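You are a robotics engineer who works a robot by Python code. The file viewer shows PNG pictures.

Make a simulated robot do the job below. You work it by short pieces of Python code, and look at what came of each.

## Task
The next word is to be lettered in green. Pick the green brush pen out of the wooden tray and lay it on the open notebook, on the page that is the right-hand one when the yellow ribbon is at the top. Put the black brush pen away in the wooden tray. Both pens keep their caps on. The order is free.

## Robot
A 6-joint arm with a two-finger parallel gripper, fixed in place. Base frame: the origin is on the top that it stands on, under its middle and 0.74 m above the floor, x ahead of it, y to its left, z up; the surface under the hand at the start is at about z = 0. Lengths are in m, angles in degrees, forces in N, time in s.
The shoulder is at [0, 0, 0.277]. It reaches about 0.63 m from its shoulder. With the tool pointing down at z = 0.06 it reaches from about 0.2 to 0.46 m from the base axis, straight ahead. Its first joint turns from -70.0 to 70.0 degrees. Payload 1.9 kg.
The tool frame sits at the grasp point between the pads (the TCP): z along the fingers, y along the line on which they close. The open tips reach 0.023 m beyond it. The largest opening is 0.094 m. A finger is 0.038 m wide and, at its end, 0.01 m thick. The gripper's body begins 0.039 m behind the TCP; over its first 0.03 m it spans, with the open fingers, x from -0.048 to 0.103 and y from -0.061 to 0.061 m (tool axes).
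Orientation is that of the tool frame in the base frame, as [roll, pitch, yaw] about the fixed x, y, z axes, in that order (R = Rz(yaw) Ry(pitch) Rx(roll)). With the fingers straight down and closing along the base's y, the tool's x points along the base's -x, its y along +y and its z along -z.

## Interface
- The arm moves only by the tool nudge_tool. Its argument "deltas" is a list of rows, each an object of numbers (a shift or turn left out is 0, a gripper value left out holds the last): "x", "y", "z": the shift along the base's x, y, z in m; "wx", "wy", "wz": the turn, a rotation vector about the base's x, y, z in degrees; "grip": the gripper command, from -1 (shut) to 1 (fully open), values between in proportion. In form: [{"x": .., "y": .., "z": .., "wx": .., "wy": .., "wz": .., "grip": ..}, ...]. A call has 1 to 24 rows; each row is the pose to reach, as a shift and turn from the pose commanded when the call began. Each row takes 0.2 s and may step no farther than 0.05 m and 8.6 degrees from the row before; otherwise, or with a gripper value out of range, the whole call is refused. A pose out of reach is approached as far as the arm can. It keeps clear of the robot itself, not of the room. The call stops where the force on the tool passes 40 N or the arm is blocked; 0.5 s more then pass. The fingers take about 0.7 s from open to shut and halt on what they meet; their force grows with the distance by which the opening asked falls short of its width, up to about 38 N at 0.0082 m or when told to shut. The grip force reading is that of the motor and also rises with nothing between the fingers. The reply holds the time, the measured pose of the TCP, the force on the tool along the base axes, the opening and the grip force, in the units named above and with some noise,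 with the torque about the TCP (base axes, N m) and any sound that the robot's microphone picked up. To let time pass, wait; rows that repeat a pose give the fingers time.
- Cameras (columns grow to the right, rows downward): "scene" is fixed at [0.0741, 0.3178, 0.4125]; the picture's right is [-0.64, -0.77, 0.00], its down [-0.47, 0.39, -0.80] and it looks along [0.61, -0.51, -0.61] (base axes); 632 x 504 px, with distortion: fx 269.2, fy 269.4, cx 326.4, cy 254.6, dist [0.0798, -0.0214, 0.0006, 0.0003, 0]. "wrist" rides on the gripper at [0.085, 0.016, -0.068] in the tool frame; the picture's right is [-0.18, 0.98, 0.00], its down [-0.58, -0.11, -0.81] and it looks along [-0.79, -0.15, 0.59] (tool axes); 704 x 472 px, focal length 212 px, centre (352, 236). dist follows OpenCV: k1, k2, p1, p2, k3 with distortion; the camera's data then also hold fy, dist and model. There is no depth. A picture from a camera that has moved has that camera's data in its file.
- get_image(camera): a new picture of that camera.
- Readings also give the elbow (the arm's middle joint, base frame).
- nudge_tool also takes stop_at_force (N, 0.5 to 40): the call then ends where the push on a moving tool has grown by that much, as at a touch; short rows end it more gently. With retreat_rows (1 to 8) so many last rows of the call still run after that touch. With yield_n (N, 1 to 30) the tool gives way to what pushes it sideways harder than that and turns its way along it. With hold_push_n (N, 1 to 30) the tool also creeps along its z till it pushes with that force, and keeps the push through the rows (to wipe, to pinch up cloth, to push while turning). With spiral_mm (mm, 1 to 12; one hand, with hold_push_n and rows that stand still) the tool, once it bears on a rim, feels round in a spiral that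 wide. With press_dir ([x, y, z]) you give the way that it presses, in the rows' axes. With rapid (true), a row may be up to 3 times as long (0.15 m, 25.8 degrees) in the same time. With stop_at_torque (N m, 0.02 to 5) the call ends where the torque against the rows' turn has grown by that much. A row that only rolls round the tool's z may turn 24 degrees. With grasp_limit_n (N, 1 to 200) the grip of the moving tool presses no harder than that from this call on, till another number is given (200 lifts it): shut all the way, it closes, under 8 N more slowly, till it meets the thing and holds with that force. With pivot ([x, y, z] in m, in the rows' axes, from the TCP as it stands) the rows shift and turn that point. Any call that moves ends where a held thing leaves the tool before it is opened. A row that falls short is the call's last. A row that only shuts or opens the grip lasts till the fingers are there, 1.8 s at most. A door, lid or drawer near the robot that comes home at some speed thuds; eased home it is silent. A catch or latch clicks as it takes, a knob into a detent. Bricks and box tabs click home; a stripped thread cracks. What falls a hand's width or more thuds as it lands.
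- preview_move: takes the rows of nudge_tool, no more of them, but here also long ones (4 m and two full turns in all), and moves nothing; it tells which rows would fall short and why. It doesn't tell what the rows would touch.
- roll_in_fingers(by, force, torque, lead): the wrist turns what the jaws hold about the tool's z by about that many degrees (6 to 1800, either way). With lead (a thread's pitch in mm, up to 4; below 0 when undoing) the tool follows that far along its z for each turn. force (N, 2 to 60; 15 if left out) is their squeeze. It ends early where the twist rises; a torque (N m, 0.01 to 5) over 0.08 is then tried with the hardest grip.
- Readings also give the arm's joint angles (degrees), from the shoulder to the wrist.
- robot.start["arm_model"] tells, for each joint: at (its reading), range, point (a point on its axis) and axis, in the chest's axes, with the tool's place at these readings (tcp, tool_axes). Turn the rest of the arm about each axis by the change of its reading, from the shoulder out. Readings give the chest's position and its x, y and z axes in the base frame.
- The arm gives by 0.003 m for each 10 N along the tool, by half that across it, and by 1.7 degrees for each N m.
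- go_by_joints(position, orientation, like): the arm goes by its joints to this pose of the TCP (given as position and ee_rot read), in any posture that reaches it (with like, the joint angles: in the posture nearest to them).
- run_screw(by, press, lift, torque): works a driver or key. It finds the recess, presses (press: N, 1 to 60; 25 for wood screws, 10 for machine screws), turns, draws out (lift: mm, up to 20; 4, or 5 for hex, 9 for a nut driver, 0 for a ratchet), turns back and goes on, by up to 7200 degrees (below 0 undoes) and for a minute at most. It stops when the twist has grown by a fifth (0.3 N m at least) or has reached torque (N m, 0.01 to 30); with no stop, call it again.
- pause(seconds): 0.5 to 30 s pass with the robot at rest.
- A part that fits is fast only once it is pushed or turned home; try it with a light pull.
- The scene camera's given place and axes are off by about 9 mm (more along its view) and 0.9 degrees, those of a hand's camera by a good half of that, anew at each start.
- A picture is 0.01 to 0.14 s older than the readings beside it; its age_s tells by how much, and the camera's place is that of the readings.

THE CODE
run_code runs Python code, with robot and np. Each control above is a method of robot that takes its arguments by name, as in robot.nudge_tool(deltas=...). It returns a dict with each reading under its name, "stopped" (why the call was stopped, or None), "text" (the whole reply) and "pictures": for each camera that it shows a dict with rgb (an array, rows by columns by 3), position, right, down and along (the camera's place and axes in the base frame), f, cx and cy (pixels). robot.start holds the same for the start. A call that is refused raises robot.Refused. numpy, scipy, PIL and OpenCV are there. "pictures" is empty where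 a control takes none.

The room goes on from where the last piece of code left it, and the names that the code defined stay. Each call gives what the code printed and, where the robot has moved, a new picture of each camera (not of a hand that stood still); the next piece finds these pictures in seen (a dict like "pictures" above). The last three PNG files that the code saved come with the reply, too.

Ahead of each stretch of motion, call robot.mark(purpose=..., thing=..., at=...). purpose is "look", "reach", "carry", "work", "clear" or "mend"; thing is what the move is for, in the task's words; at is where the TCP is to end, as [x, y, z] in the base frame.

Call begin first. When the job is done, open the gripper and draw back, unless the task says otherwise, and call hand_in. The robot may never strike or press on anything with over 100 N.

Request:
begin()

```text
The code runs in /workdir/runs/start0.
time_s: 0.0
position: [0.2908, 0.2178, 0.2738]
ee_rot: [179.8, 0.1, -180.0]
force: [-0.2, -0.2, 0.5]
moment: [0.0, 0.02, 0.01]
finger_gap: 0.0939
grip_force: 0.1
joint angles: [-36.8, 33.5, 0.0, 73.7, -25.1, 86.4, 11.5]
elbow: [0.1306, 0.0997, 0.4779]
chest position: [-0.0012, 0.0009, 0.2774]
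chest axes: [[1.0, 0.0004, 0.0], [-0.0004, 1.0, 0.0], [0.0, 0.0, 1.0]]
at 0 s; pictures: scene, wrist
```

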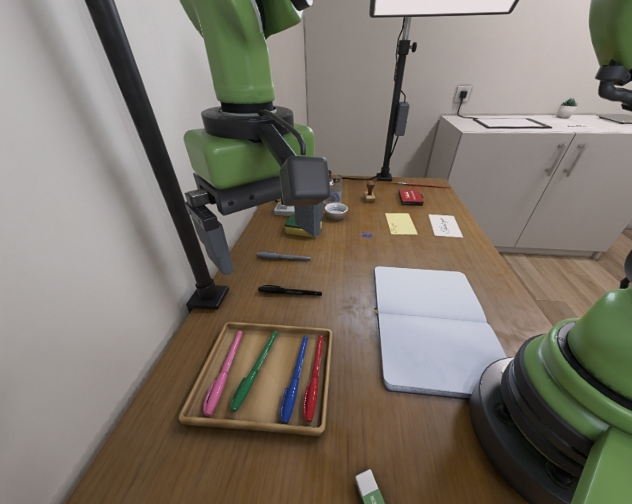

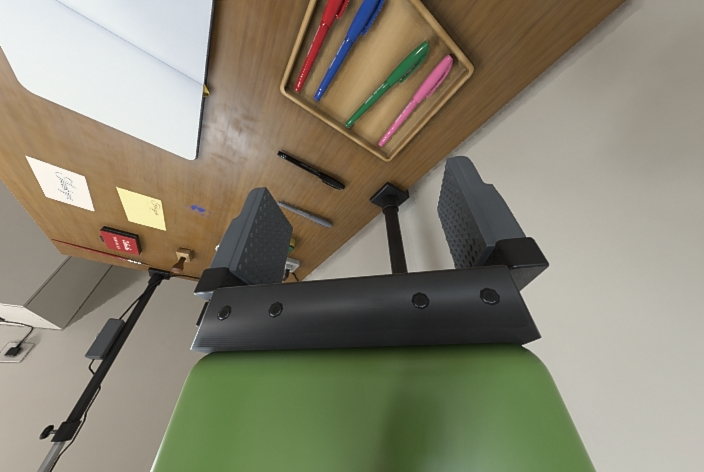

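```python
from PIL import Image
import cv2
print(robot.start.keys())
P=robot.start['pictures']
for k,v in P.items():
    print(k,{a:b for a,b in v.items() if a!='rgb'})
print(robot.start['arm_model'])
print(robot.start['text'])
def crop(im,box,s,name):
    x0,y0,x1,y1=box
    c=Image.fromarray(im).crop(box).resize(((x1-x0)*s,(y1-y0)*s),Image.BICUBIC)
    c.save(name)
crop(P['scene']['rgb'],(160,230,520,460),4,'a.png')
crop(P['wrist']['rgb'],(160,0,500,250),4,'b.png')
crop(P['scene']['rgb'],(230,150,480,330),5,'c.png')
```

```text
dict_keys(['stopped', 'text', 'time_s', 'position', 'ee_rot', 'force', 'moment', 'finger_gap', 'grip_force', 'joint angles', 'elbow', 'chest position', 'chest axes', 'pictures', 'arm_model'])
scene {'position': array([0.0741, 0.3178, 0.4125]), 'right': array([-0.6418, -0.7669,  0.    ]), 'down': array([-0.465 ,  0.3891, -0.7952]), 'along': array([ 0.6098, -0.5104, -0.6063]), 'f': 269.2, 'cx': 326.4, 'cy': 254.6, 'fy': 269.4, 'dist': array([ 0.0798, -0.0214,  0.0006,  0.0003,  0.    ]), 'model': 'radial', 'age_s': 0.029}
wrist {'position': array([0.2049, 0.2333, 0.3435]), 'right': array([0.1845, 0.9828, 0.0011]), 'down': array([ 0.5811, -0.11  ,  0.8064]), 'along': array([ 0.7927, -0.1481, -0.5913]), 'f': 212.0, 'cx': 352.0, 'cy': 236.0, 'age_s': 0.026}
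{'at': [-36.77, 33.53, 0.0, 73.7, -25.09, 86.44, 11.55], 'range': [[-68.0, 68.0], [-84.0, 118.0], [0.0, 0.0], [2.0, 147.0], [-164.0, 164.0], [-164.0, 164.0], [-172.0, 172.0]], 'point': [[0.0, 0.0, -0.107], [0.0, 0.0, 0.0], [0.0342, 0.0255, 0.0644], [0.1302, 0.0973, 0.2013], [0.1856, 0.1387, 0.2054], [0.2909, 0.2173, 0.1646], [0.2909, 0.2174, 0.1046]], 'axis': [[0.0, 0.0, -1.0], [-0.5986, 0.8011, 0.0], [0.0, 0.0, 0.0], [-0.5986, 0.8011, 0.0], [0.7652, 0.5717, -0.2961], [-0.1738, 0.8491, -0.4988], [-0.0003, 0.0015, -1.0]], 'slides': [False, False, False, False, False, False, False], 'tcp': [0.2908, 0.2176, -0.0024], 'tool_axes': [[-1.0, -0.0003, 0.0003], [-0.0003, 1.0, 0.0015], [-0.0003, 0.0015, -1.0]]}
time_s: 0.0
position: [0.2908, 0.2178, 0.2738]
ee_rot: [179.8, 0.1, -180.0]
force: [-0.2, -0.2, 0.5]
moment: [0.0, 0.02, 0.01]
finger_gap: 0.0939
grip_force: 0.1
joint angles: [-36.8, 33.5, 0.0, 73.7, -25.1, 86.4, 11.5]
elbow: [0.1306, 0.0997, 0.4779]
chest position: [-0.0012, 0.0009, 0.2774]
chest axes: [[1.0, 0.0004, 0.0], [-0.0004, 1.0, 0.0], [0.0, 0.0, 1.0]]
at 0 s; pictures: a.png, b.png, c.png
```

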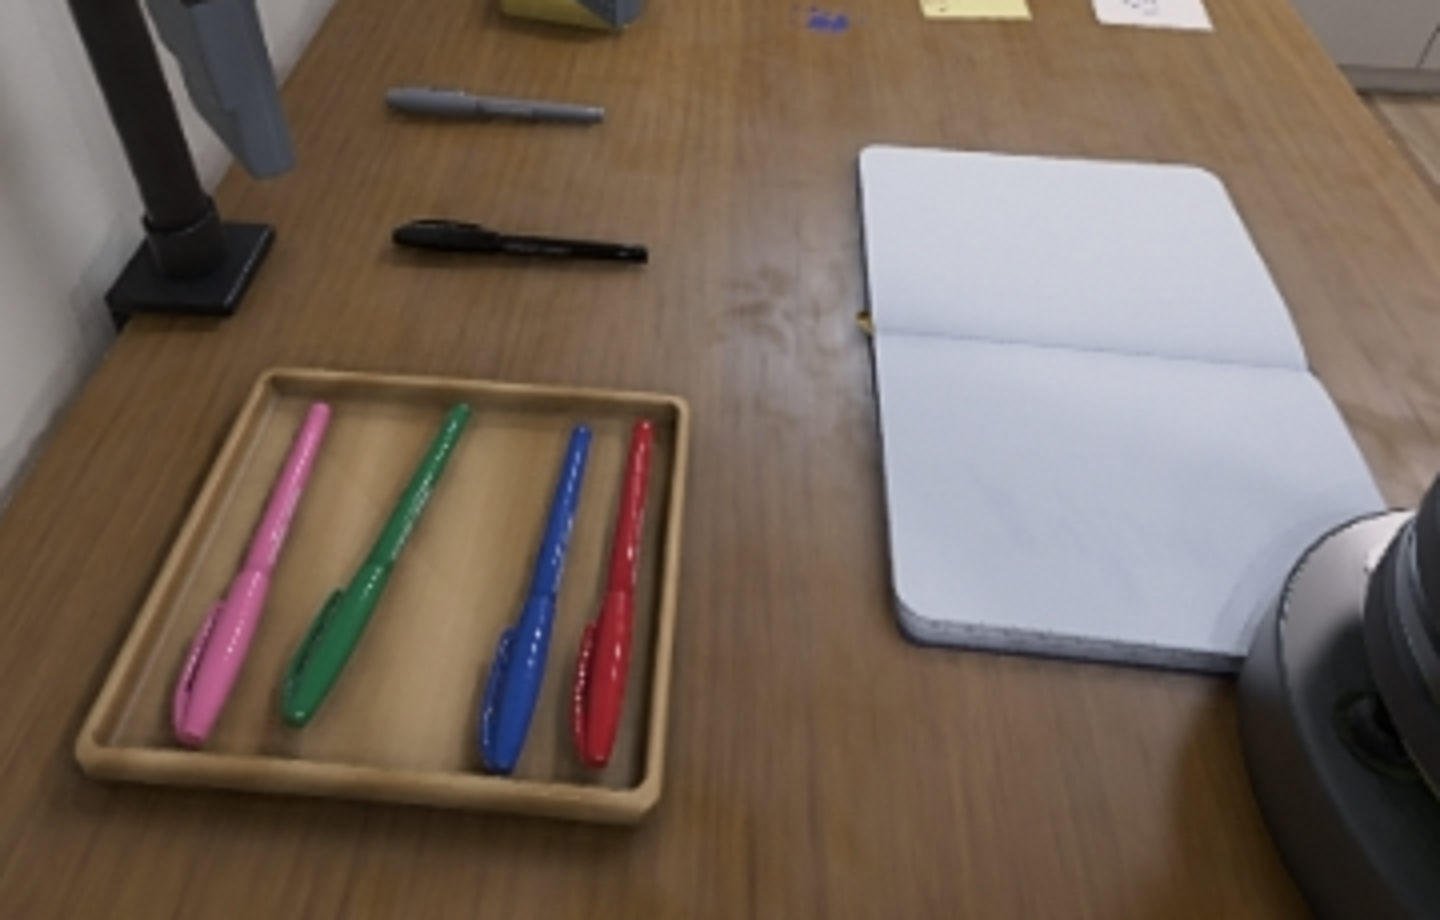

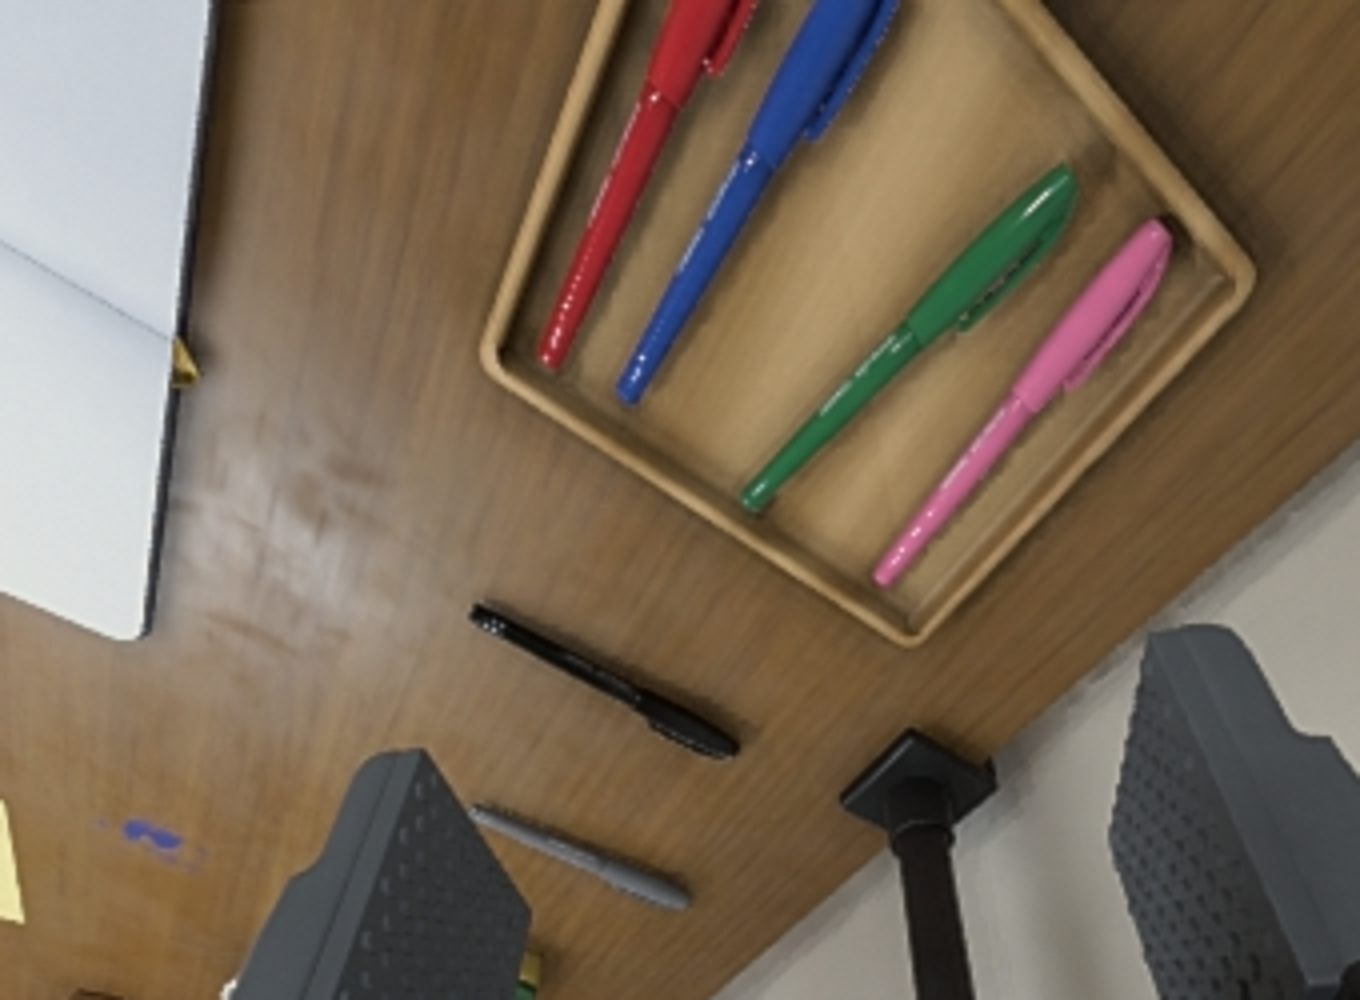

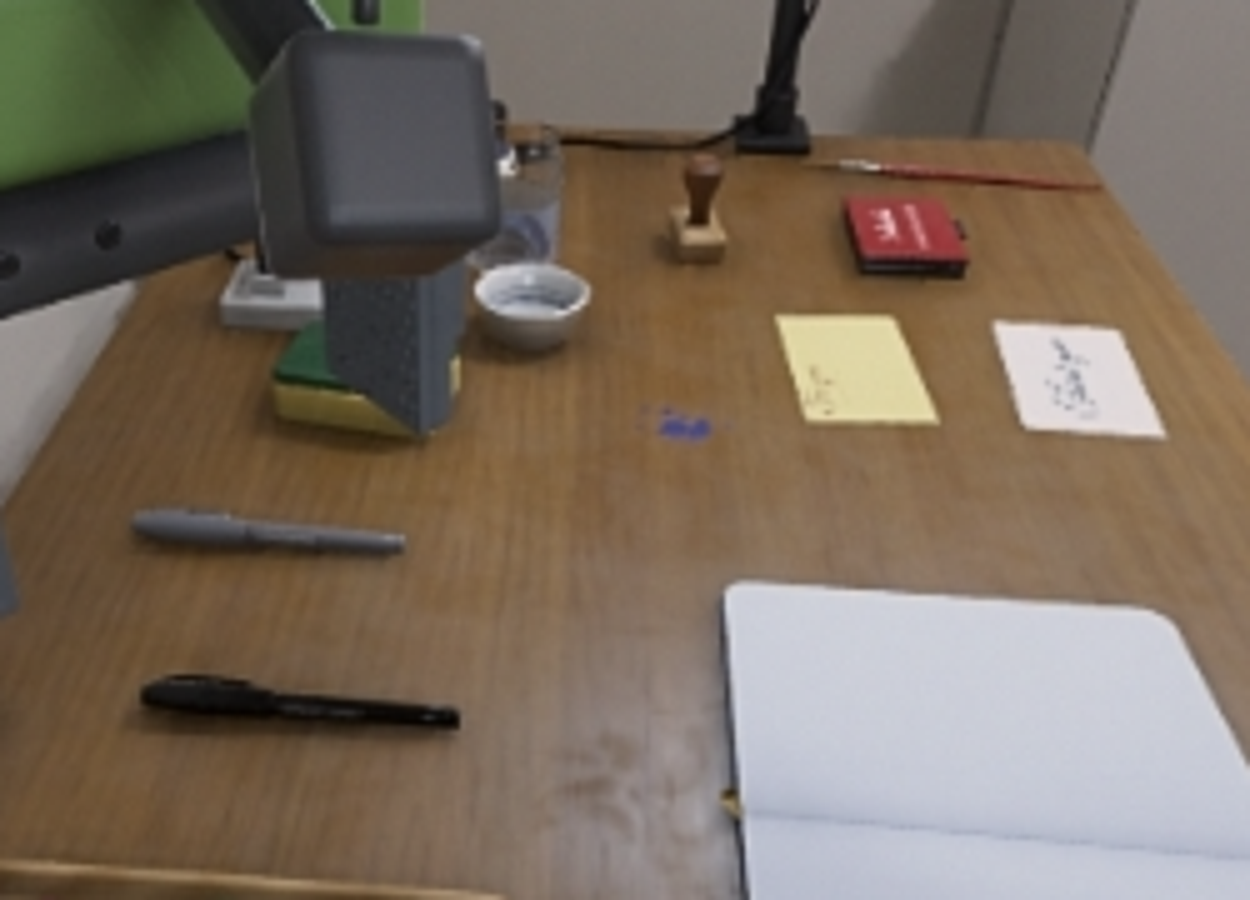

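```python
def ray(c,u,v):
    if 'dist' in c:
        K=np.array([[c['f'],0,c['cx']],[0,c.get('fy',c['f']),c['cy']],[0,0,1]])
        x,y=cv2.undistortPoints(np.array([[[u,v]]],float),K,np.array(c['dist'],float))[0,0]
    else:
        x,y=(u-c['cx'])/c['f'],(v-c['cy'])/c['f']
    d=x*np.array(c['right'])+y*np.array(c['down'])+np.array(c['along'])
    return np.array(c['position']),d/np.linalg.norm(d)
def onz(c,u,v,z):
    o,d=ray(c,u,v); return o+d*(z-o[2])/d[2]
def proj(c,p):
    q=np.array(p)-c['position']
    x,y,z=q@c['right'],q@c['down'],q@c['along']
    x/=z;y/=z
    if 'dist' in c:
        k1,k2,p1,p2,k3=c['dist']; r2=x*x+y*y; s=1+k1*r2+k2*r2*r2+k3*r2**3
        x,y=x*s+2*p1*x*y+p2*(r2+2*x*x), y*s+p1*(r2+2*y*y)+2*p2*x*y
    return np.array([c['cx']+c['f']*x,c['cy']+c.get('fy',c['f'])*y])
def tri(obs):
    A=np.zeros((3,3));b=np.zeros(3);rs=[]
    for c,u,v in obs:
        o,d=ray(c,u,v);M=np.eye(3)-np.outer(d,d);A+=M;b+=M@o;rs.append((o,M))
    p=np.linalg.solve(A,b)
    return p,[np.linalg.norm(M@(p-o)) for o,M in rs]
np.set_printoptions(precision=4,suppress=True)
S0,W0=P['scene'],P['wrist']
sa=lambda x,y:(160+x/4-0.5,230+y/4-0.5)
wb=lambda x,y:(160+x/4-0.5,y/4-0.5)
pts={'green cap':((294,718),(1068,172)),'green tail':((461,408),(750,503)),
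'pink cap':((190,738),(1160,226)),'pink tail':((321,408),(882,578)),
'blue tail':((582,428),(626,398)),'red tail':((645,423),(549,362)),
'black cap':((393,236),(738,750)),'black tail':((648,255),(473,611)),
'grey cap':((386,98),(690,902)),'grey tail':((604,116),(472,812)),
'tray FL':((268,371),(912,642)),'tray FR':((686,400),(484,360)),'tray NL':((80,762),(1252,275)),
'ribbon':((863,321),(188,370)),'nb far top':((864,149),(138,636)),'spine top':((876,331),(172,341))}
for k,(s,w) in pts.items():
    p,e=tri([(S0,*sa(*s)),(W0,*wb(*w))])
    print(k,p,np.round(e,4),'| S',onz(S0,*sa(*s),0.006),'W',onz(W0,*wb(*w),0.006))
for k,s in {'nb far bottom':(1215,170),'spine bottom':(1308,370),'nb near top':(900,615),'nb near bot':(1245,655),'tray NR':(650,810),'blue cap':(497,768),'red cap':(596,762),'lamp':(190,265)}.items():
    print(k,onz(S0,*sa(*s),0.01))
```

```text
green cap [0.2832 0.3046 0.026 ] [0.0001 0.0001] | S [0.2941 0.3039 0.006 ] W [0.2881 0.309  0.006 ]
green tail [0.3626 0.1959 0.0135] [0.0004 0.0004] | S [0.3677 0.1933 0.006 ] W [0.3665 0.1954 0.006 ]
pink cap [0.301  0.3327 0.0241] [0.0001 0.0001] | S [0.3115 0.3333 0.006 ] W [0.3066 0.3384 0.006 ]
pink tail [0.4007 0.2431 0.0162] [0.0007 0.0007] | S [0.4084 0.2407 0.006 ] W [0.4075 0.2439 0.006 ]
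blue tail [0.3193 0.161  0.0136] [0. 0.] | S [0.324 0.158 0.006] W [0.3219 0.1593 0.006 ]
red tail [0.3039 0.1386 0.0134] [0.0002 0.0002] | S [0.3081 0.1351 0.006 ] W [0.3063 0.1366 0.006 ]
black cap [0.4896 0.1629 0.0027] [0.0007 0.0007] | S [0.4856 0.1638 0.006 ] W [0.4876 0.164  0.006 ]
black tail [ 0.3965  0.0613 -0.0061] [0.0004 0.0004] | S [0.3873 0.069  0.006 ] W [0.3897 0.0669 0.006 ]
grey cap [ 0.6074  0.1052 -0.0003] [0.0015 0.0015] | S [0.5972 0.1082 0.006 ] W [0.602 0.108 0.006]
grey tail [ 0.5498 -0.024  -0.0462] [0.0007 0.0007] | S [0.4958 0.0155 0.006 ] W [0.5034 0.0099 0.006 ]
tray FL [0.4281 0.2533 0.0235] [0.0005 0.0005] | S [0.4434 0.2501 0.006 ] W [0.4408 0.2547 0.006 ]
tray FR [0.2976 0.1199 0.0199] [0.0002 0.0002] | S [0.3056 0.1131 0.006 ] W [0.3015 0.1148 0.006 ]
tray NL [0.318  0.362  0.0239] [0.0009 0.0009] | S [0.3284 0.3634 0.006 ] W [0.3251 0.37   0.006 ]
ribbon [0.2855 0.0141 0.006 ] [0.0019 0.0019] | S [0.2855 0.0164 0.006 ] W [0.2853 0.0118 0.006 ]
nb far top [ 0.3721 -0.0825  0.0081] [0.0014 0.0014] | S [ 0.3731 -0.0826  0.006 ] W [ 0.3734 -0.0865  0.006 ]
spine top [0.2765 0.0157 0.0077] [0.0015 0.0015] | S [0.2773 0.0163 0.006 ] W [0.2766 0.0128 0.006 ]
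nb far bottom [ 0.2337 -0.2145  0.01  ]
spine bottom [ 0.1375 -0.1147  0.01  ]
nb near top [0.1796 0.116  0.01  ]
nb near bot [0.093  0.0307 0.01  ]
tray NR [0.1907 0.2277 0.01  ]
blue cap [0.2331 0.2593 0.01  ]
red cap [0.2131 0.2329 0.01  ]
lamp [0.529  0.2529 0.01  ]
at 0 s; pictures: none, as the robot has not moved
```

```python
from scipy.spatial.transform import Rotation as Rot
def projN(c,Pts):
    q=Pts-np.array(c['position'])
    x,y,z=q@c['right'],q@c['down'],q@c['along']
    z=np.where(z>1e-3,z,np.nan);x=x/z;y=y/z
    if 'dist' in c:
        k1,k2,p1,p2,k3=c['dist']; r2=x*x+y*y; s=1+k1*r2+k2*r2*r2+k3*r2**3
        x,y=x*s+2*p1*x*y+p2*(r2+2*x*x), y*s+p1*(r2+2*y*y)+2*p2*x*y
    return np.stack([c['cx']+c['f']*x,c['cy']+c.get('fy',c['f'])*y],-1)
def top(c,z,xr,yr,res,name=None,grid=0.05):
    xs=np.arange(xr[1],xr[0],-res);ys=np.arange(yr[1],yr[0],-res)
    X,Y=np.meshgrid(xs,ys,indexing='ij')
    uv=np.nan_to_num(projN(c,np.stack([X,Y,np.full_like(X,z)],-1)),nan=-100).astype(np.float32)
    im=cv2.remap(np.ascontiguousarray(c['rgb']),uv[...,0],uv[...,1],cv2.INTER_CUBIC)
    if grid:
        for g in np.arange(-1,1,grid):
            if xr[0]<g<xr[1]:
                r=int(round((xr[1]-g)/res));im[r,::4]=(0,255,255);cv2.putText(im,'x%.2f'%g,(2,r-2),0,0.45,(0,255,255),1)
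            if yr[0]<g<yr[1]:
                k=int(round((yr[1]-g)/res));im[::4,k]=(0,255,255);cv2.putText(im,'y%.2f'%g,(k+2,12),0,0.45,(0,255,255),1)
    if name: Image.fromarray(im).save(name)
    return im
top(S0,0.008,(0.05,0.65),(-0.28,0.42),0.0006,'a.png')
top(W0,0.008,(0.05,0.65),(-0.28,0.42),0.0006,'b.png')
p0=np.array(robot.start['position'])
def row(p,yaw,g=None):
    d=np.array(p)-p0;r={'x':d[0],'y':d[1],'z':d[2],'wz':yaw}
    return r
r=robot.preview_move(deltas=[row((0.322,0.253,0.10),-53),row((0.322,0.253,0.03),-53),row((0.322,0.253,0.11),-53),row((0.255,-0.10,0.10),-137),row((0.255,-0.10,0.033),-137),row((0.255,-0.10,0.10),-137),row((0.44,0.117,0.09),-135.6),row((0.44,0.117,0.024),-135.6),row((0.44,0.117,0.09),-135.6),row((0.32,0.24,0.09),-48)])
print(r['text'])
```

```text
Traceback (most recent call last):
  File "code3", line 24, in <module>
    top(S0,0.008,(0.05,0.65),(-0.28,0.42),0.0006,'a.png')
    ~~~^^^^^^^^^^^^^^^^^^^^^^^^^^^^^^^^^^^^^^^^^^^^^^^^^^
  File "code3", line 19, in top
    r=int(round((xr[1]-g)/res));im[r,::4]=(0,255,255);cv2.putText(im,'x%.2f'%g,(2,r-2),0,0.45,(0,255,255),1)
                                ~~^^^^^^^
IndexError: index 1000 is out of bounds for axis 0 with size 1000
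at 0 s; pictures: none, as the robot has not moved
```

```python
top(S0,0.008,(0.051,0.649),(-0.28,0.42),0.0006,'a.png')
top(W0,0.008,(0.051,0.649),(-0.28,0.42),0.0006,'b.png')
p0=np.array(robot.start['position'])
def row(p,yaw,g=None):
    d=np.array(p)-p0;r={'x':d[0],'y':d[1],'z':d[2],'wz':yaw}
    return r
r=robot.preview_move(deltas=[row((0.322,0.253,0.10),-53),row((0.322,0.253,0.03),-53),row((0.322,0.253,0.11),-53),row((0.255,-0.10,0.10),-137),row((0.255,-0.10,0.033),-137),row((0.255,-0.10,0.10),-137),row((0.44,0.117,0.09),-135.6),row((0.44,0.117,0.024),-135.6),row((0.44,0.117,0.09),-135.6),row((0.32,0.24,0.09),-48)])
print(r['text'])
```

```text
every row is in reach
at 0 s; pictures: scene, wrist, a.png, b.png
```

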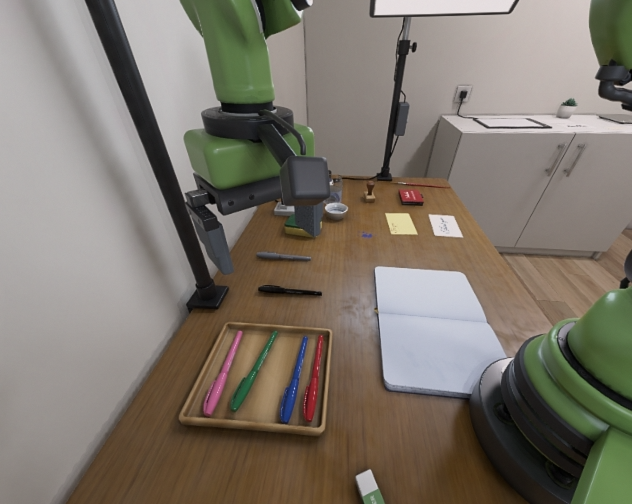

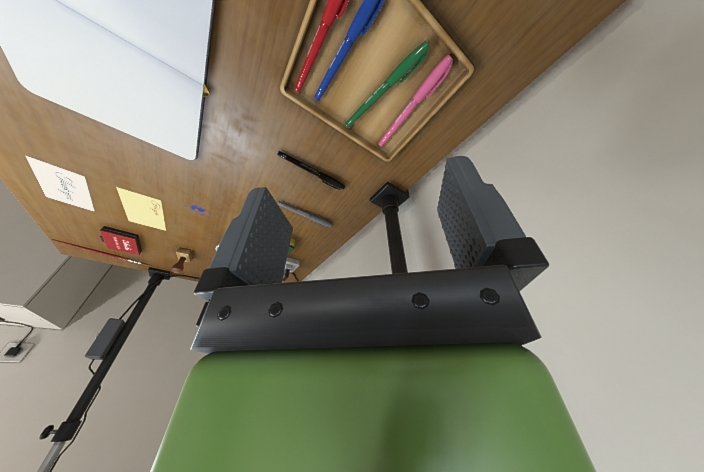

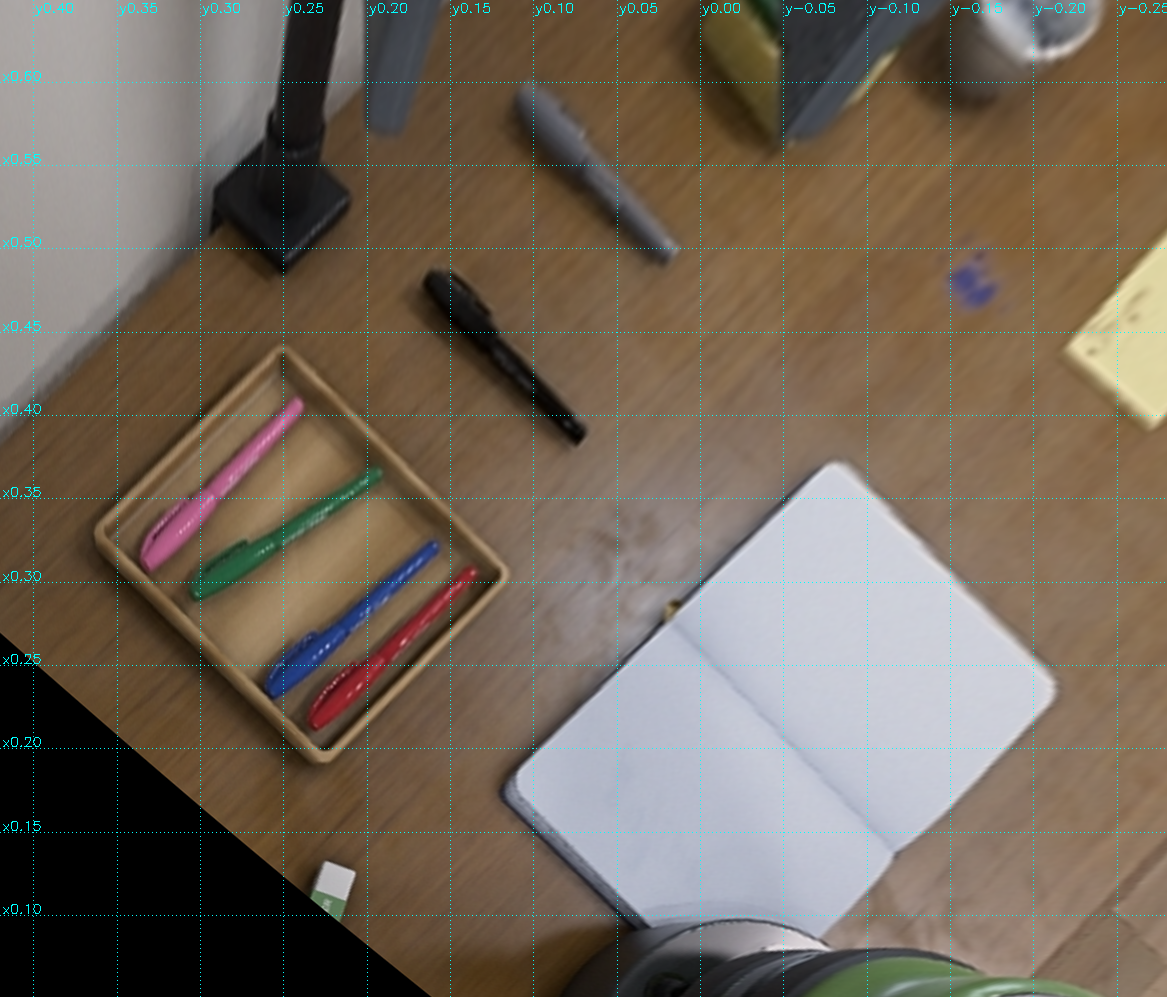

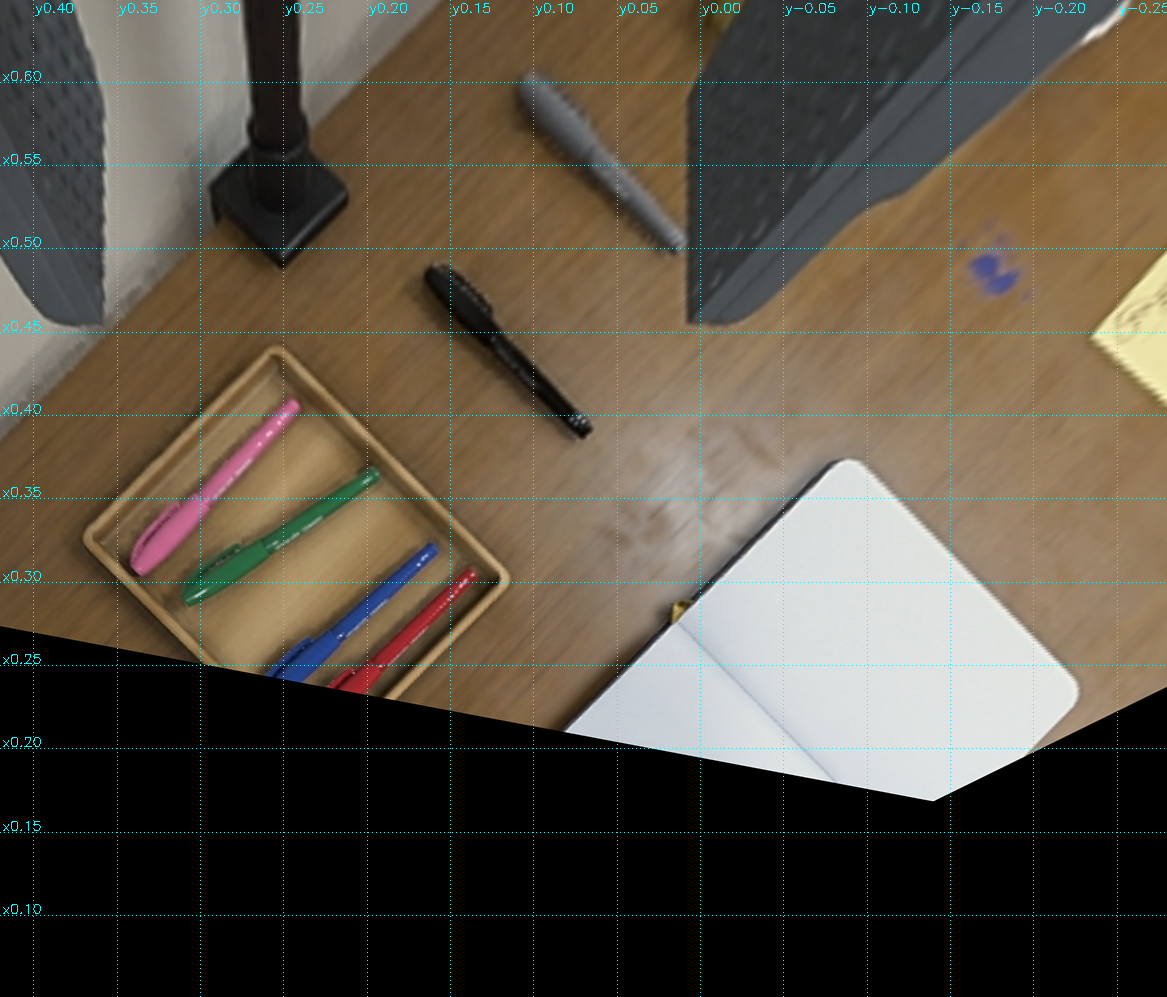

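```python
cmd={'p':np.array(robot.start['position'],float),'yaw':0.0,'g':1.0}
G=lambda gap:gap/0.094*2-1
def ease(t): return 0.5-0.5*np.cos(np.pi*t)
def plan(ps,yaw=None,g=None,n=None,yw=(0,1),gw=(0,1),vmax=0.04,wmax=8.0):
    # ps: Bezier control points after the present pose
    C=np.array([cmd['p']]+[np.array(p,float) for p in ps])
    def bez(s):
        Q=C.copy()
        while len(Q)>1: Q=Q[:-1]*(1-s)+Q[1:]*s
        return Q[0]
    ss=np.linspace(0,1,400);B=np.array([bez(s) for s in ss])
    L=np.r_[0,np.cumsum(np.linalg.norm(np.diff(B,axis=0),axis=1))]
    dy=0 if yaw is None else yaw-cmd['yaw']; g1=cmd['g'] if g is None else g
    prof=lambda t:0.45*t+0.55*ease(t)
    win=lambda t,w:np.clip((t-w[0])/(w[1]-w[0]),0,1)
    for N in range(n or 2,25):
        t=np.arange(1,N+1)/N
        pos=np.array([[np.interp(prof(a)*L[-1],L,B[:,k]) for k in range(3)] for a in t])-cmd['p']
        ya=dy*prof(win(t,yw)); gs=cmd['g']+(g1-cmd['g'])*win(t,gw)
        if np.linalg.norm(np.diff(np.vstack([np.zeros(3),pos]),axis=0),axis=1).max()<=vmax and np.abs(np.diff(np.r_[0,ya])).max()<=wmax: break
    else: raise ValueError('too long')
    rows=[{'x':float(p[0]),'y':float(p[1]),'z':float(p[2]),'wz':float(y)} for p,y in zip(pos,ya)]
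    if g is not None:
        for r_,gg in zip(rows,gs): r_['grip']=float(gg)
    return rows
def run(rows,**kw):
    r=robot.nudge_tool(deltas=rows,**kw)
    l=rows[-1]
    if r['stopped'] is None:
        cmd['p']=cmd['p']+np.array([l.get('x',0),l.get('y',0),l.get('z',0)]);cmd['yaw']+=l.get('wz',0)
    else:
        cmd['p']=np.array(r['position'],float)
    for q in rows:
        if 'grip' in q: cmd['g']=q['grip']
    print(r['text']);print('cmd',cmd)
    return r
robot.mark(purpose='reach',thing='green brush pen',at=[0.326,0.252,0.03])
rows=plan([(0.326,0.252,0.19),(0.326,0.252,0.085)],yaw=-55.8,g=G(0.036),gw=(0.1,0.9))
print(len(rows))
r1=run(rows)
```

```text
10
time_s: 2.5
position: [0.3264, 0.2524, 0.086]
ee_rot: [-179.7, -0.2, 124.3]
force: [-0.5, -0.1, 0.0]
moment: [0.0, -0.01, -0.03]
finger_gap: 0.0365
grip_force: 0.1
joint angles: [-37.6, 64.5, 0.0, 66.0, -15.2, 58.0, 77.7]
elbow: [0.1946, 0.1468, 0.3673]
joints allow a turn about the tool's z of: [90.0, -250.0]
chest position: [-0.0012, 0.0009, 0.2774]
chest axes: [[1.0, 0.0, 0.0], [0.0, 1.0, 0.0], [0.0, 0.0, 1.0]]
cmd {'p': array([0.326, 0.252, 0.085]), 'yaw': -55.8, 'g': -0.23404255319148937}
at 2 s; pictures: scene, wrist
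```

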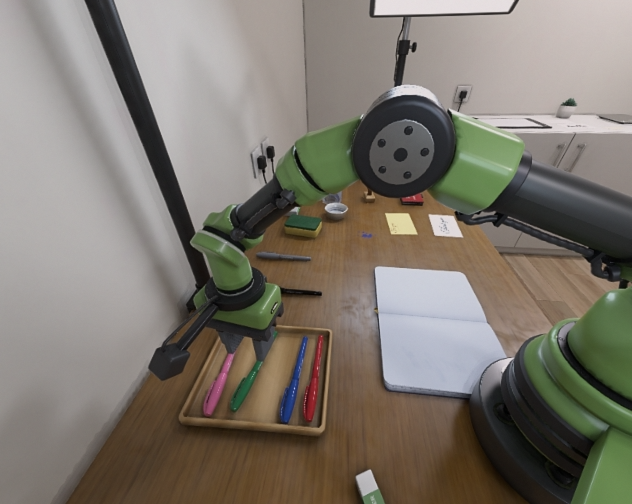

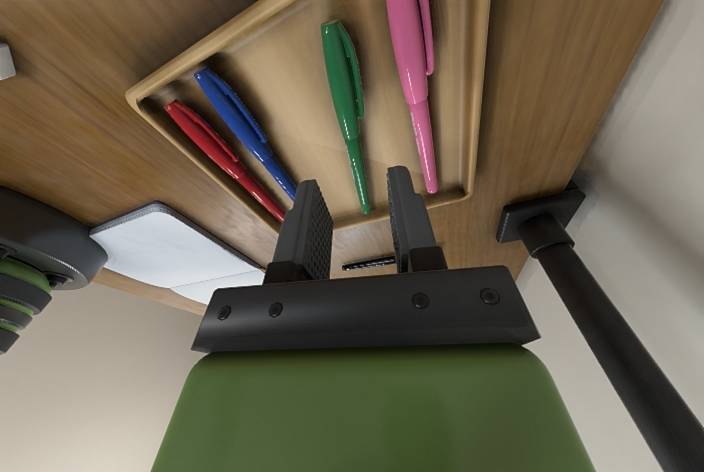

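```python
W1,S1=seen['wrist'],seen['scene']
print({a:b for a,b in W1.items() if a!='rgb'})
crop(W1['rgb'],(260,0,520,290),4,'a.png')
crop(W1['rgb'],(100,30,340,290),4,'b.png')
crop(S1['rgb'],(140,260,350,450),5,'c.png')
```

```text
{'position': array([0.2914, 0.3303, 0.1551]), 'right': array([ 0.9171,  0.3985, -0.0049]), 'down': array([ 0.2399, -0.5423,  0.8052]), 'along': array([ 0.3182, -0.7397, -0.593 ]), 'f': 212.0, 'cx': 352.0, 'cy': 236.0, 'age_s': 0.052}
at 2 s; pictures: a.png, b.png, c.png
```

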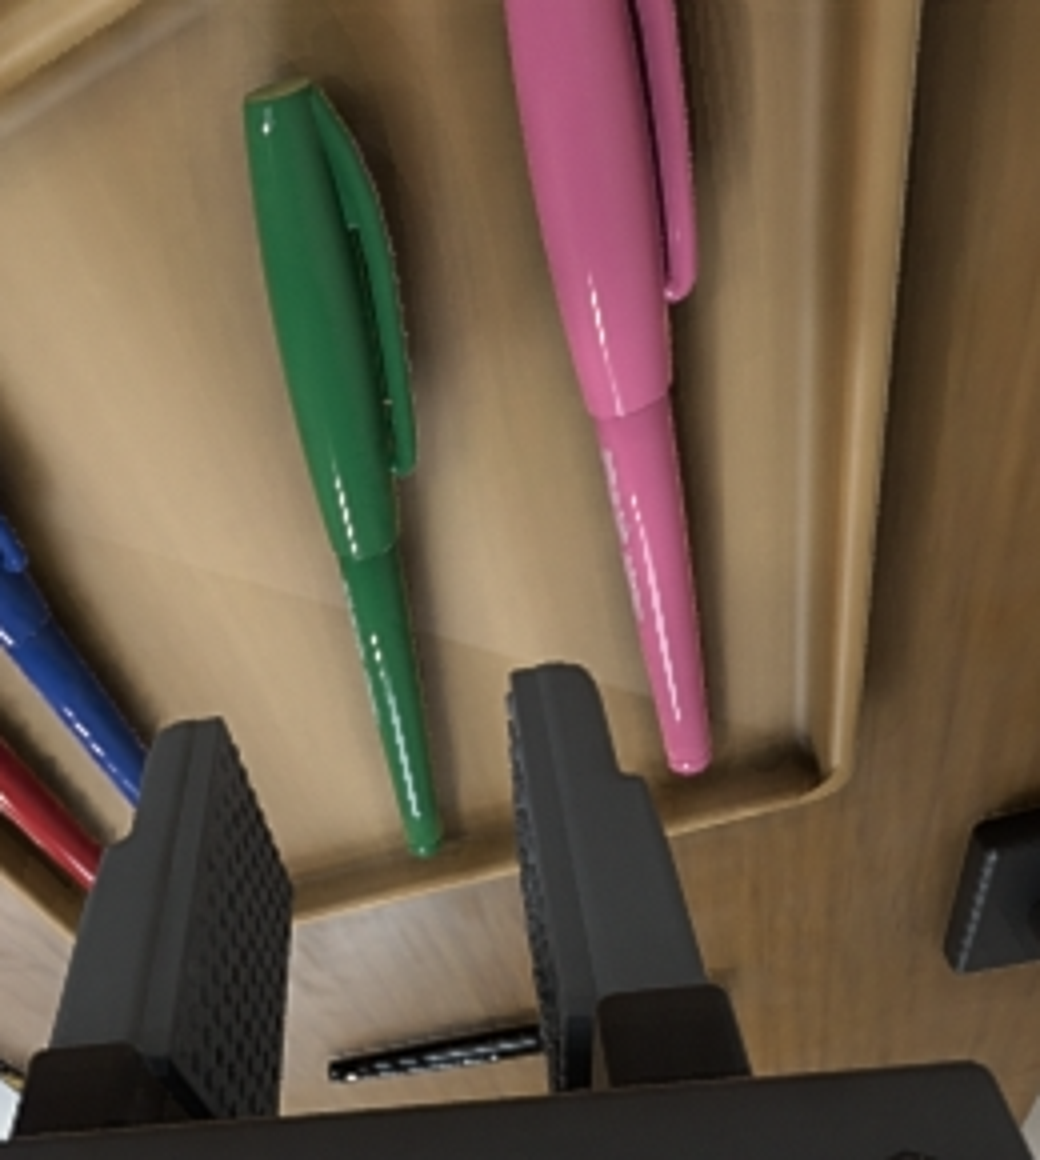

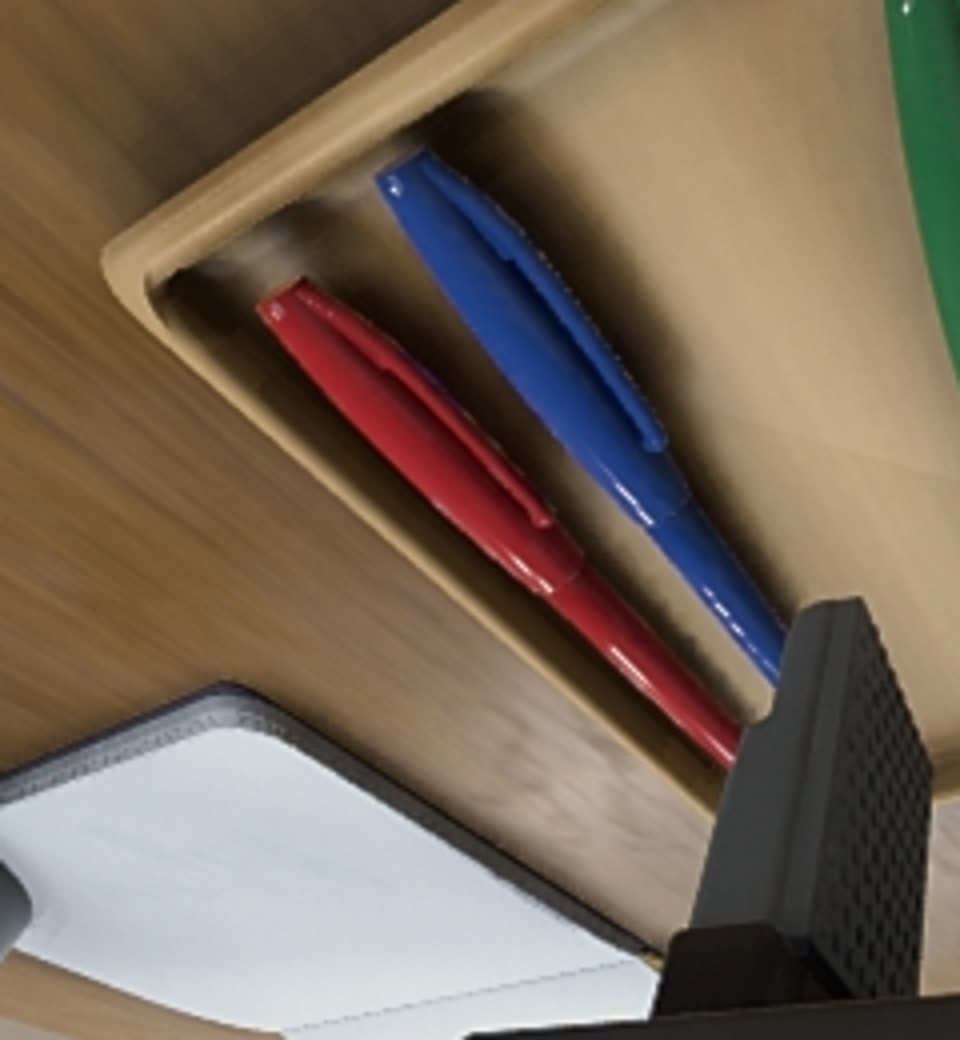

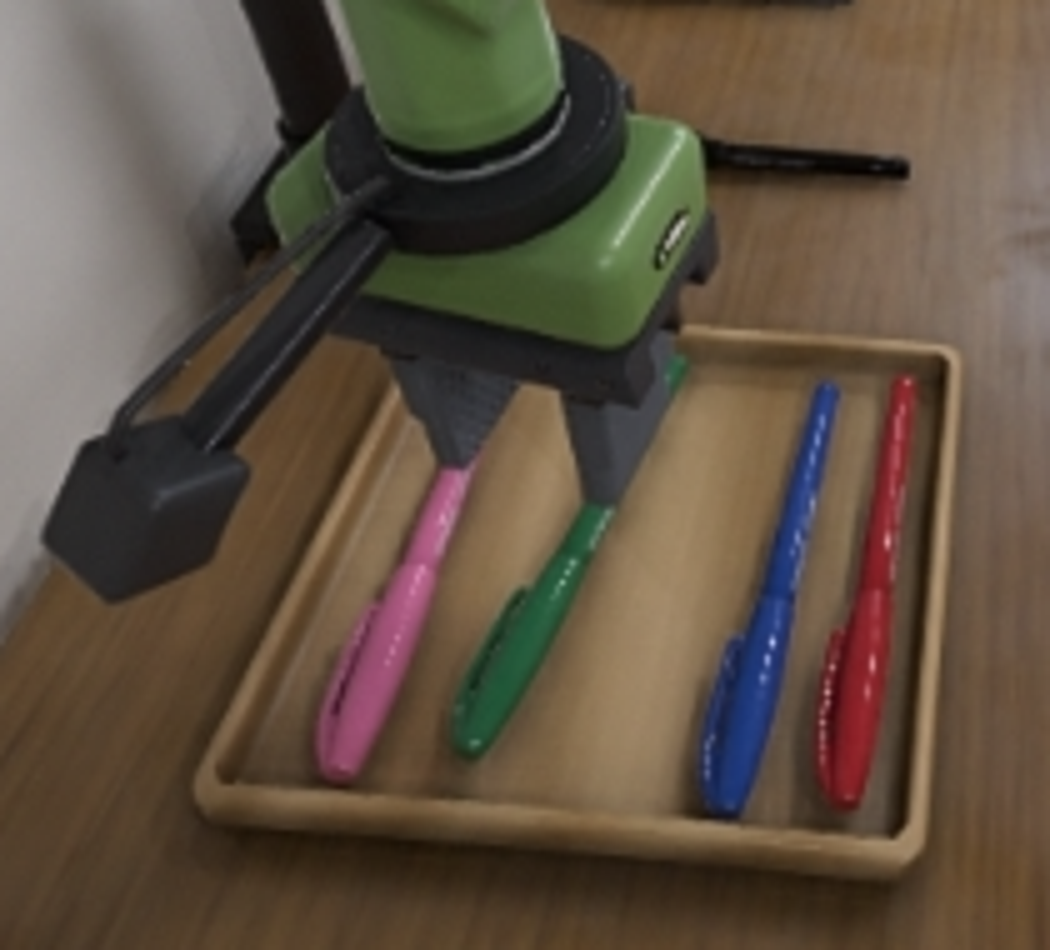

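```python
from scipy.optimize import least_squares
w1a=lambda x,y:(260+x/4-0.5,y/4-0.5)
w1b=lambda x,y:(100+x/4-0.5,30+y/4-0.5)
s1c=lambda x,y:(140+x/5-0.5,260+y/5-0.5)
def Rtool(r): return Rot.from_euler('xyz',r['ee_rot'],degrees=True).as_matrix()
def adj(c,e):
    Rc=np.array([c['right'],c['down'],c['along']]).T
    R2=Rc@Rot.from_rotvec(e[3:6]).as_matrix()
    d=dict(c);d['position']=np.array(c['position'])+Rc@e[:3];d['right'],d['down'],d['along']=R2.T
    return d
cams={'S':S0,'W0':W0,'W1':W1}
obs={
'gcap':{'S':sa(294,718),'W0':wb(1066,170),'W1':w1a(279,92)},
'gjun':{'S':sa(375,566),'W0':wb(912,335),'W1':w1a(367,548)},
'gtail':{'S':sa(461,408),'W0':wb(750,503),'W1':w1a(425,846)},
'pjun':{'S':sa(255,572),'W0':wb(1024,402),'W1':w1a(630,400)},
'ptail':{'S':sa(321,408),'W0':wb(882,578),'W1':w1a(690,762)},
'pcap':{'S':sa(190,738),'W0':wb(1160,226)},
'bcap':{'S':sa(497,768),'W1':w1b(402,165)},
'bjun':{'S':sa(541,598),'W0':wb(762,158),'W1':w1b(668,512)},
'btail':{'S':sa(582,428),'W0':wb(626,398)},
'rcap':{'S':sa(596,762),'W1':w1b(282,292)},
'rjun':{'S':sa(620,592),'W0':wb(664,98),'W1':w1b(565,582)},
'rtail':{'S':sa(645,423),'W0':wb(549,362)},
'ktail':{'S':sa(648,255),'W0':wb(473,611),'W1':w1a(330,1070)},
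'kcap':{'S':sa(393,236),'W0':wb(738,750)},
'trFL':{'S':sa(270,374),'W0':wb(912,638),'W1':w1a(836,786)},
'trFR':{'S':sa(682,402),'W0':wb(490,360)},
'trNR':{'S':sa(645,800),'W1':w1b(128,268)},
'trNL':{'S':sa(88,755),'W0':wb(1244,275)},
'spine':{'S':sa(876,331),'W0':wb(172,341),'W1':w1b(636,960)},
'nbNT':{'S':sa(903,605),'W1':w1b(238,727)},
'lamp1':{'S':sa(275,228),'W0':wb(841,800)},
}
# fingertip corners, tool frame
fing=[('W0',robot.start,-1,wb(424,750)),('W0',robot.start,1,wb(1147,634)),('W1',r1,-1,w1a(218,717)),('W1',r1,1,w1a(513,673))]
def ba(obs,verbose=True):
    names=list(obs);X0=[tri([(cams[k],*uv) for k,uv in obs[n].items()])[0] for n in names]
    def res(x):
        cs={k:adj(c,x[:6] if k=='S' else x[6:12]) for k,c in cams.items()}
        out=[x[:3]/0.006,x[3:6]/np.radians(0.6),x[6:9]/0.003,x[9:12]/np.radians(0.35),[(x[12]-0.006)/0.004,(x[13]-0.023)/0.001,x[14]/0.001]]
        for i,n in enumerate(names):
            for k,uv in obs[n].items(): out.append((proj(cs[k],x[15+3*i:18+3*i])-uv)/0.7)
        for k,r,s,uv in fing:
            p=np.array(r['position'])+Rtool(r)@np.array([x[12],s*(r['finger_gap']/2+x[14]),x[13]])
            out.append((proj(cs[k],p)-uv)/1.0)
        return np.concatenate(out)
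    s=least_squares(res,np.r_[np.zeros(12),0.006,0.023,0,np.ravel(X0)],x_scale=0.01,loss='soft_l1')
    cov=np.linalg.inv(s.jac.T@s.jac);sd=np.sqrt(np.diag(cov))
    x=s.x
    if verbose:
        print('cost',s.cost,len(s.fun),'S',x[:3],np.degrees(x[3:6]),'W',x[6:9],np.degrees(x[9:12]),x[12:15])
        for i,n in enumerate(names): print(n,x[15+3*i:18+3*i],sd[15+3*i:18+3*i])
        print(np.round(s.fun[-8:],1))
    return x,{n:x[15+3*i:18+3*i] for i,n in enumerate(names)}
x,X=ba(obs)
d=X['gtail']-X['gcap'];print(np.linalg.norm(d),np.degrees(np.arctan2(d[1],d[0])))
```

```text
cost 14.310510921499947 127 S [ 0.0007  0.0022 -0.0074] [ 0.4234  0.1125 -0.0482] W [-0.0007 -0.0011  0.0011] [-0.1544 -0.2192  0.0232] [0.017  0.0229 0.0009]
gcap [0.2884 0.3053 0.0111] [0.0009 0.0011 0.0033]
gjun [0.3199 0.2585 0.0125] [0.0008 0.0013 0.0029]
gtail [0.3631 0.1943 0.0113] [0.0012 0.0016 0.0028]
pjun [0.3466 0.2954 0.014 ] [0.0012 0.0012 0.0036]
ptail [0.4041 0.2416 0.0111] [0.0017 0.0015 0.0031]
pcap [0.3056 0.3344 0.0121] [0.0016 0.0014 0.0043]
bcap [0.2296 0.2598 0.0129] [0.0014 0.0013 0.0026]
bjun [0.2678 0.2174 0.0117] [0.001  0.0013 0.0025]
btail [0.3217 0.158  0.0075] [0.0027 0.0022 0.0061]
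rcap [0.2098 0.2335 0.0115] [0.0015 0.0014 0.0024]
rjun [0.2502 0.1931 0.0125] [0.0011 0.0014 0.0024]
rtail [0.306  0.1352 0.0073] [0.0024 0.0026 0.0062]
ktail [0.3881 0.0657 0.0053] [0.0021 0.0026 0.003 ]
kcap [0.4926 0.1605 0.0003] [0.0108 0.0039 0.0121]
trFL [0.4324 0.2523 0.0167] [0.0023 0.0016 0.0032]
trFR [0.2998 0.1181 0.0142] [0.0024 0.0028 0.0061]
trNR [0.1899 0.2287 0.0125] [0.0016 0.0014 0.0024]
trNL [0.3228 0.3619 0.013 ] [0.0018 0.0016 0.0044]
spine [0.2751 0.0144 0.0089] [0.0017 0.0024 0.0027]
nbNT [0.1769 0.1135 0.0127] [0.0018 0.002  0.0025]
lamp1 [0.5272 0.2094 0.0113] [0.0108 0.0026 0.0107]
[-0.5  0.4 -0.6  1.4  1.  -0.5  0.5 -1.3]
0.13383860395548405 -56.042330982872144
at 2 s; pictures: none, as the robot has not moved
```

```python
robot.mark(purpose='reach',thing='green brush pen',at=[0.3315,0.2411,0.030])
rows=plan([(0.3315,0.2411,0.065),(0.3313,0.2409,0.038)],yaw=-56.1,n=4)
r2=run(rows)
W2=robot.get_image(camera='wrist')['pictures']['wrist']
crop(W2['rgb'],(230,0,500,290),4,'a.png')
```

```text
time_s: 3.7
position: [0.3302, 0.2407, 0.0392]
ee_rot: [179.6, 0.1, 123.6]
force: [0.5, 0.0, -0.5]
moment: [-0.02, 0.04, -0.02]
finger_gap: 0.0365
grip_force: 0.1
joint angles: [-36.1, 71.4, 0.0, 65.4, -13.3, 49.9, 79.4]
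elbow: [0.2037, 0.1485, 0.3341]
joints allow a turn about the tool's z of: [90.0, -250.0]
chest position: [-0.0012, 0.0009, 0.2774]
chest axes: [[1.0, 0.0, 0.0], [0.0, 1.0, 0.0], [0.0, 0.0, 1.0]]
cmd {'p': array([0.3313, 0.2409, 0.038 ]), 'yaw': -56.1, 'g': -0.23404255319148937}
at 4 s; pictures: scene, wrist, a.png
```

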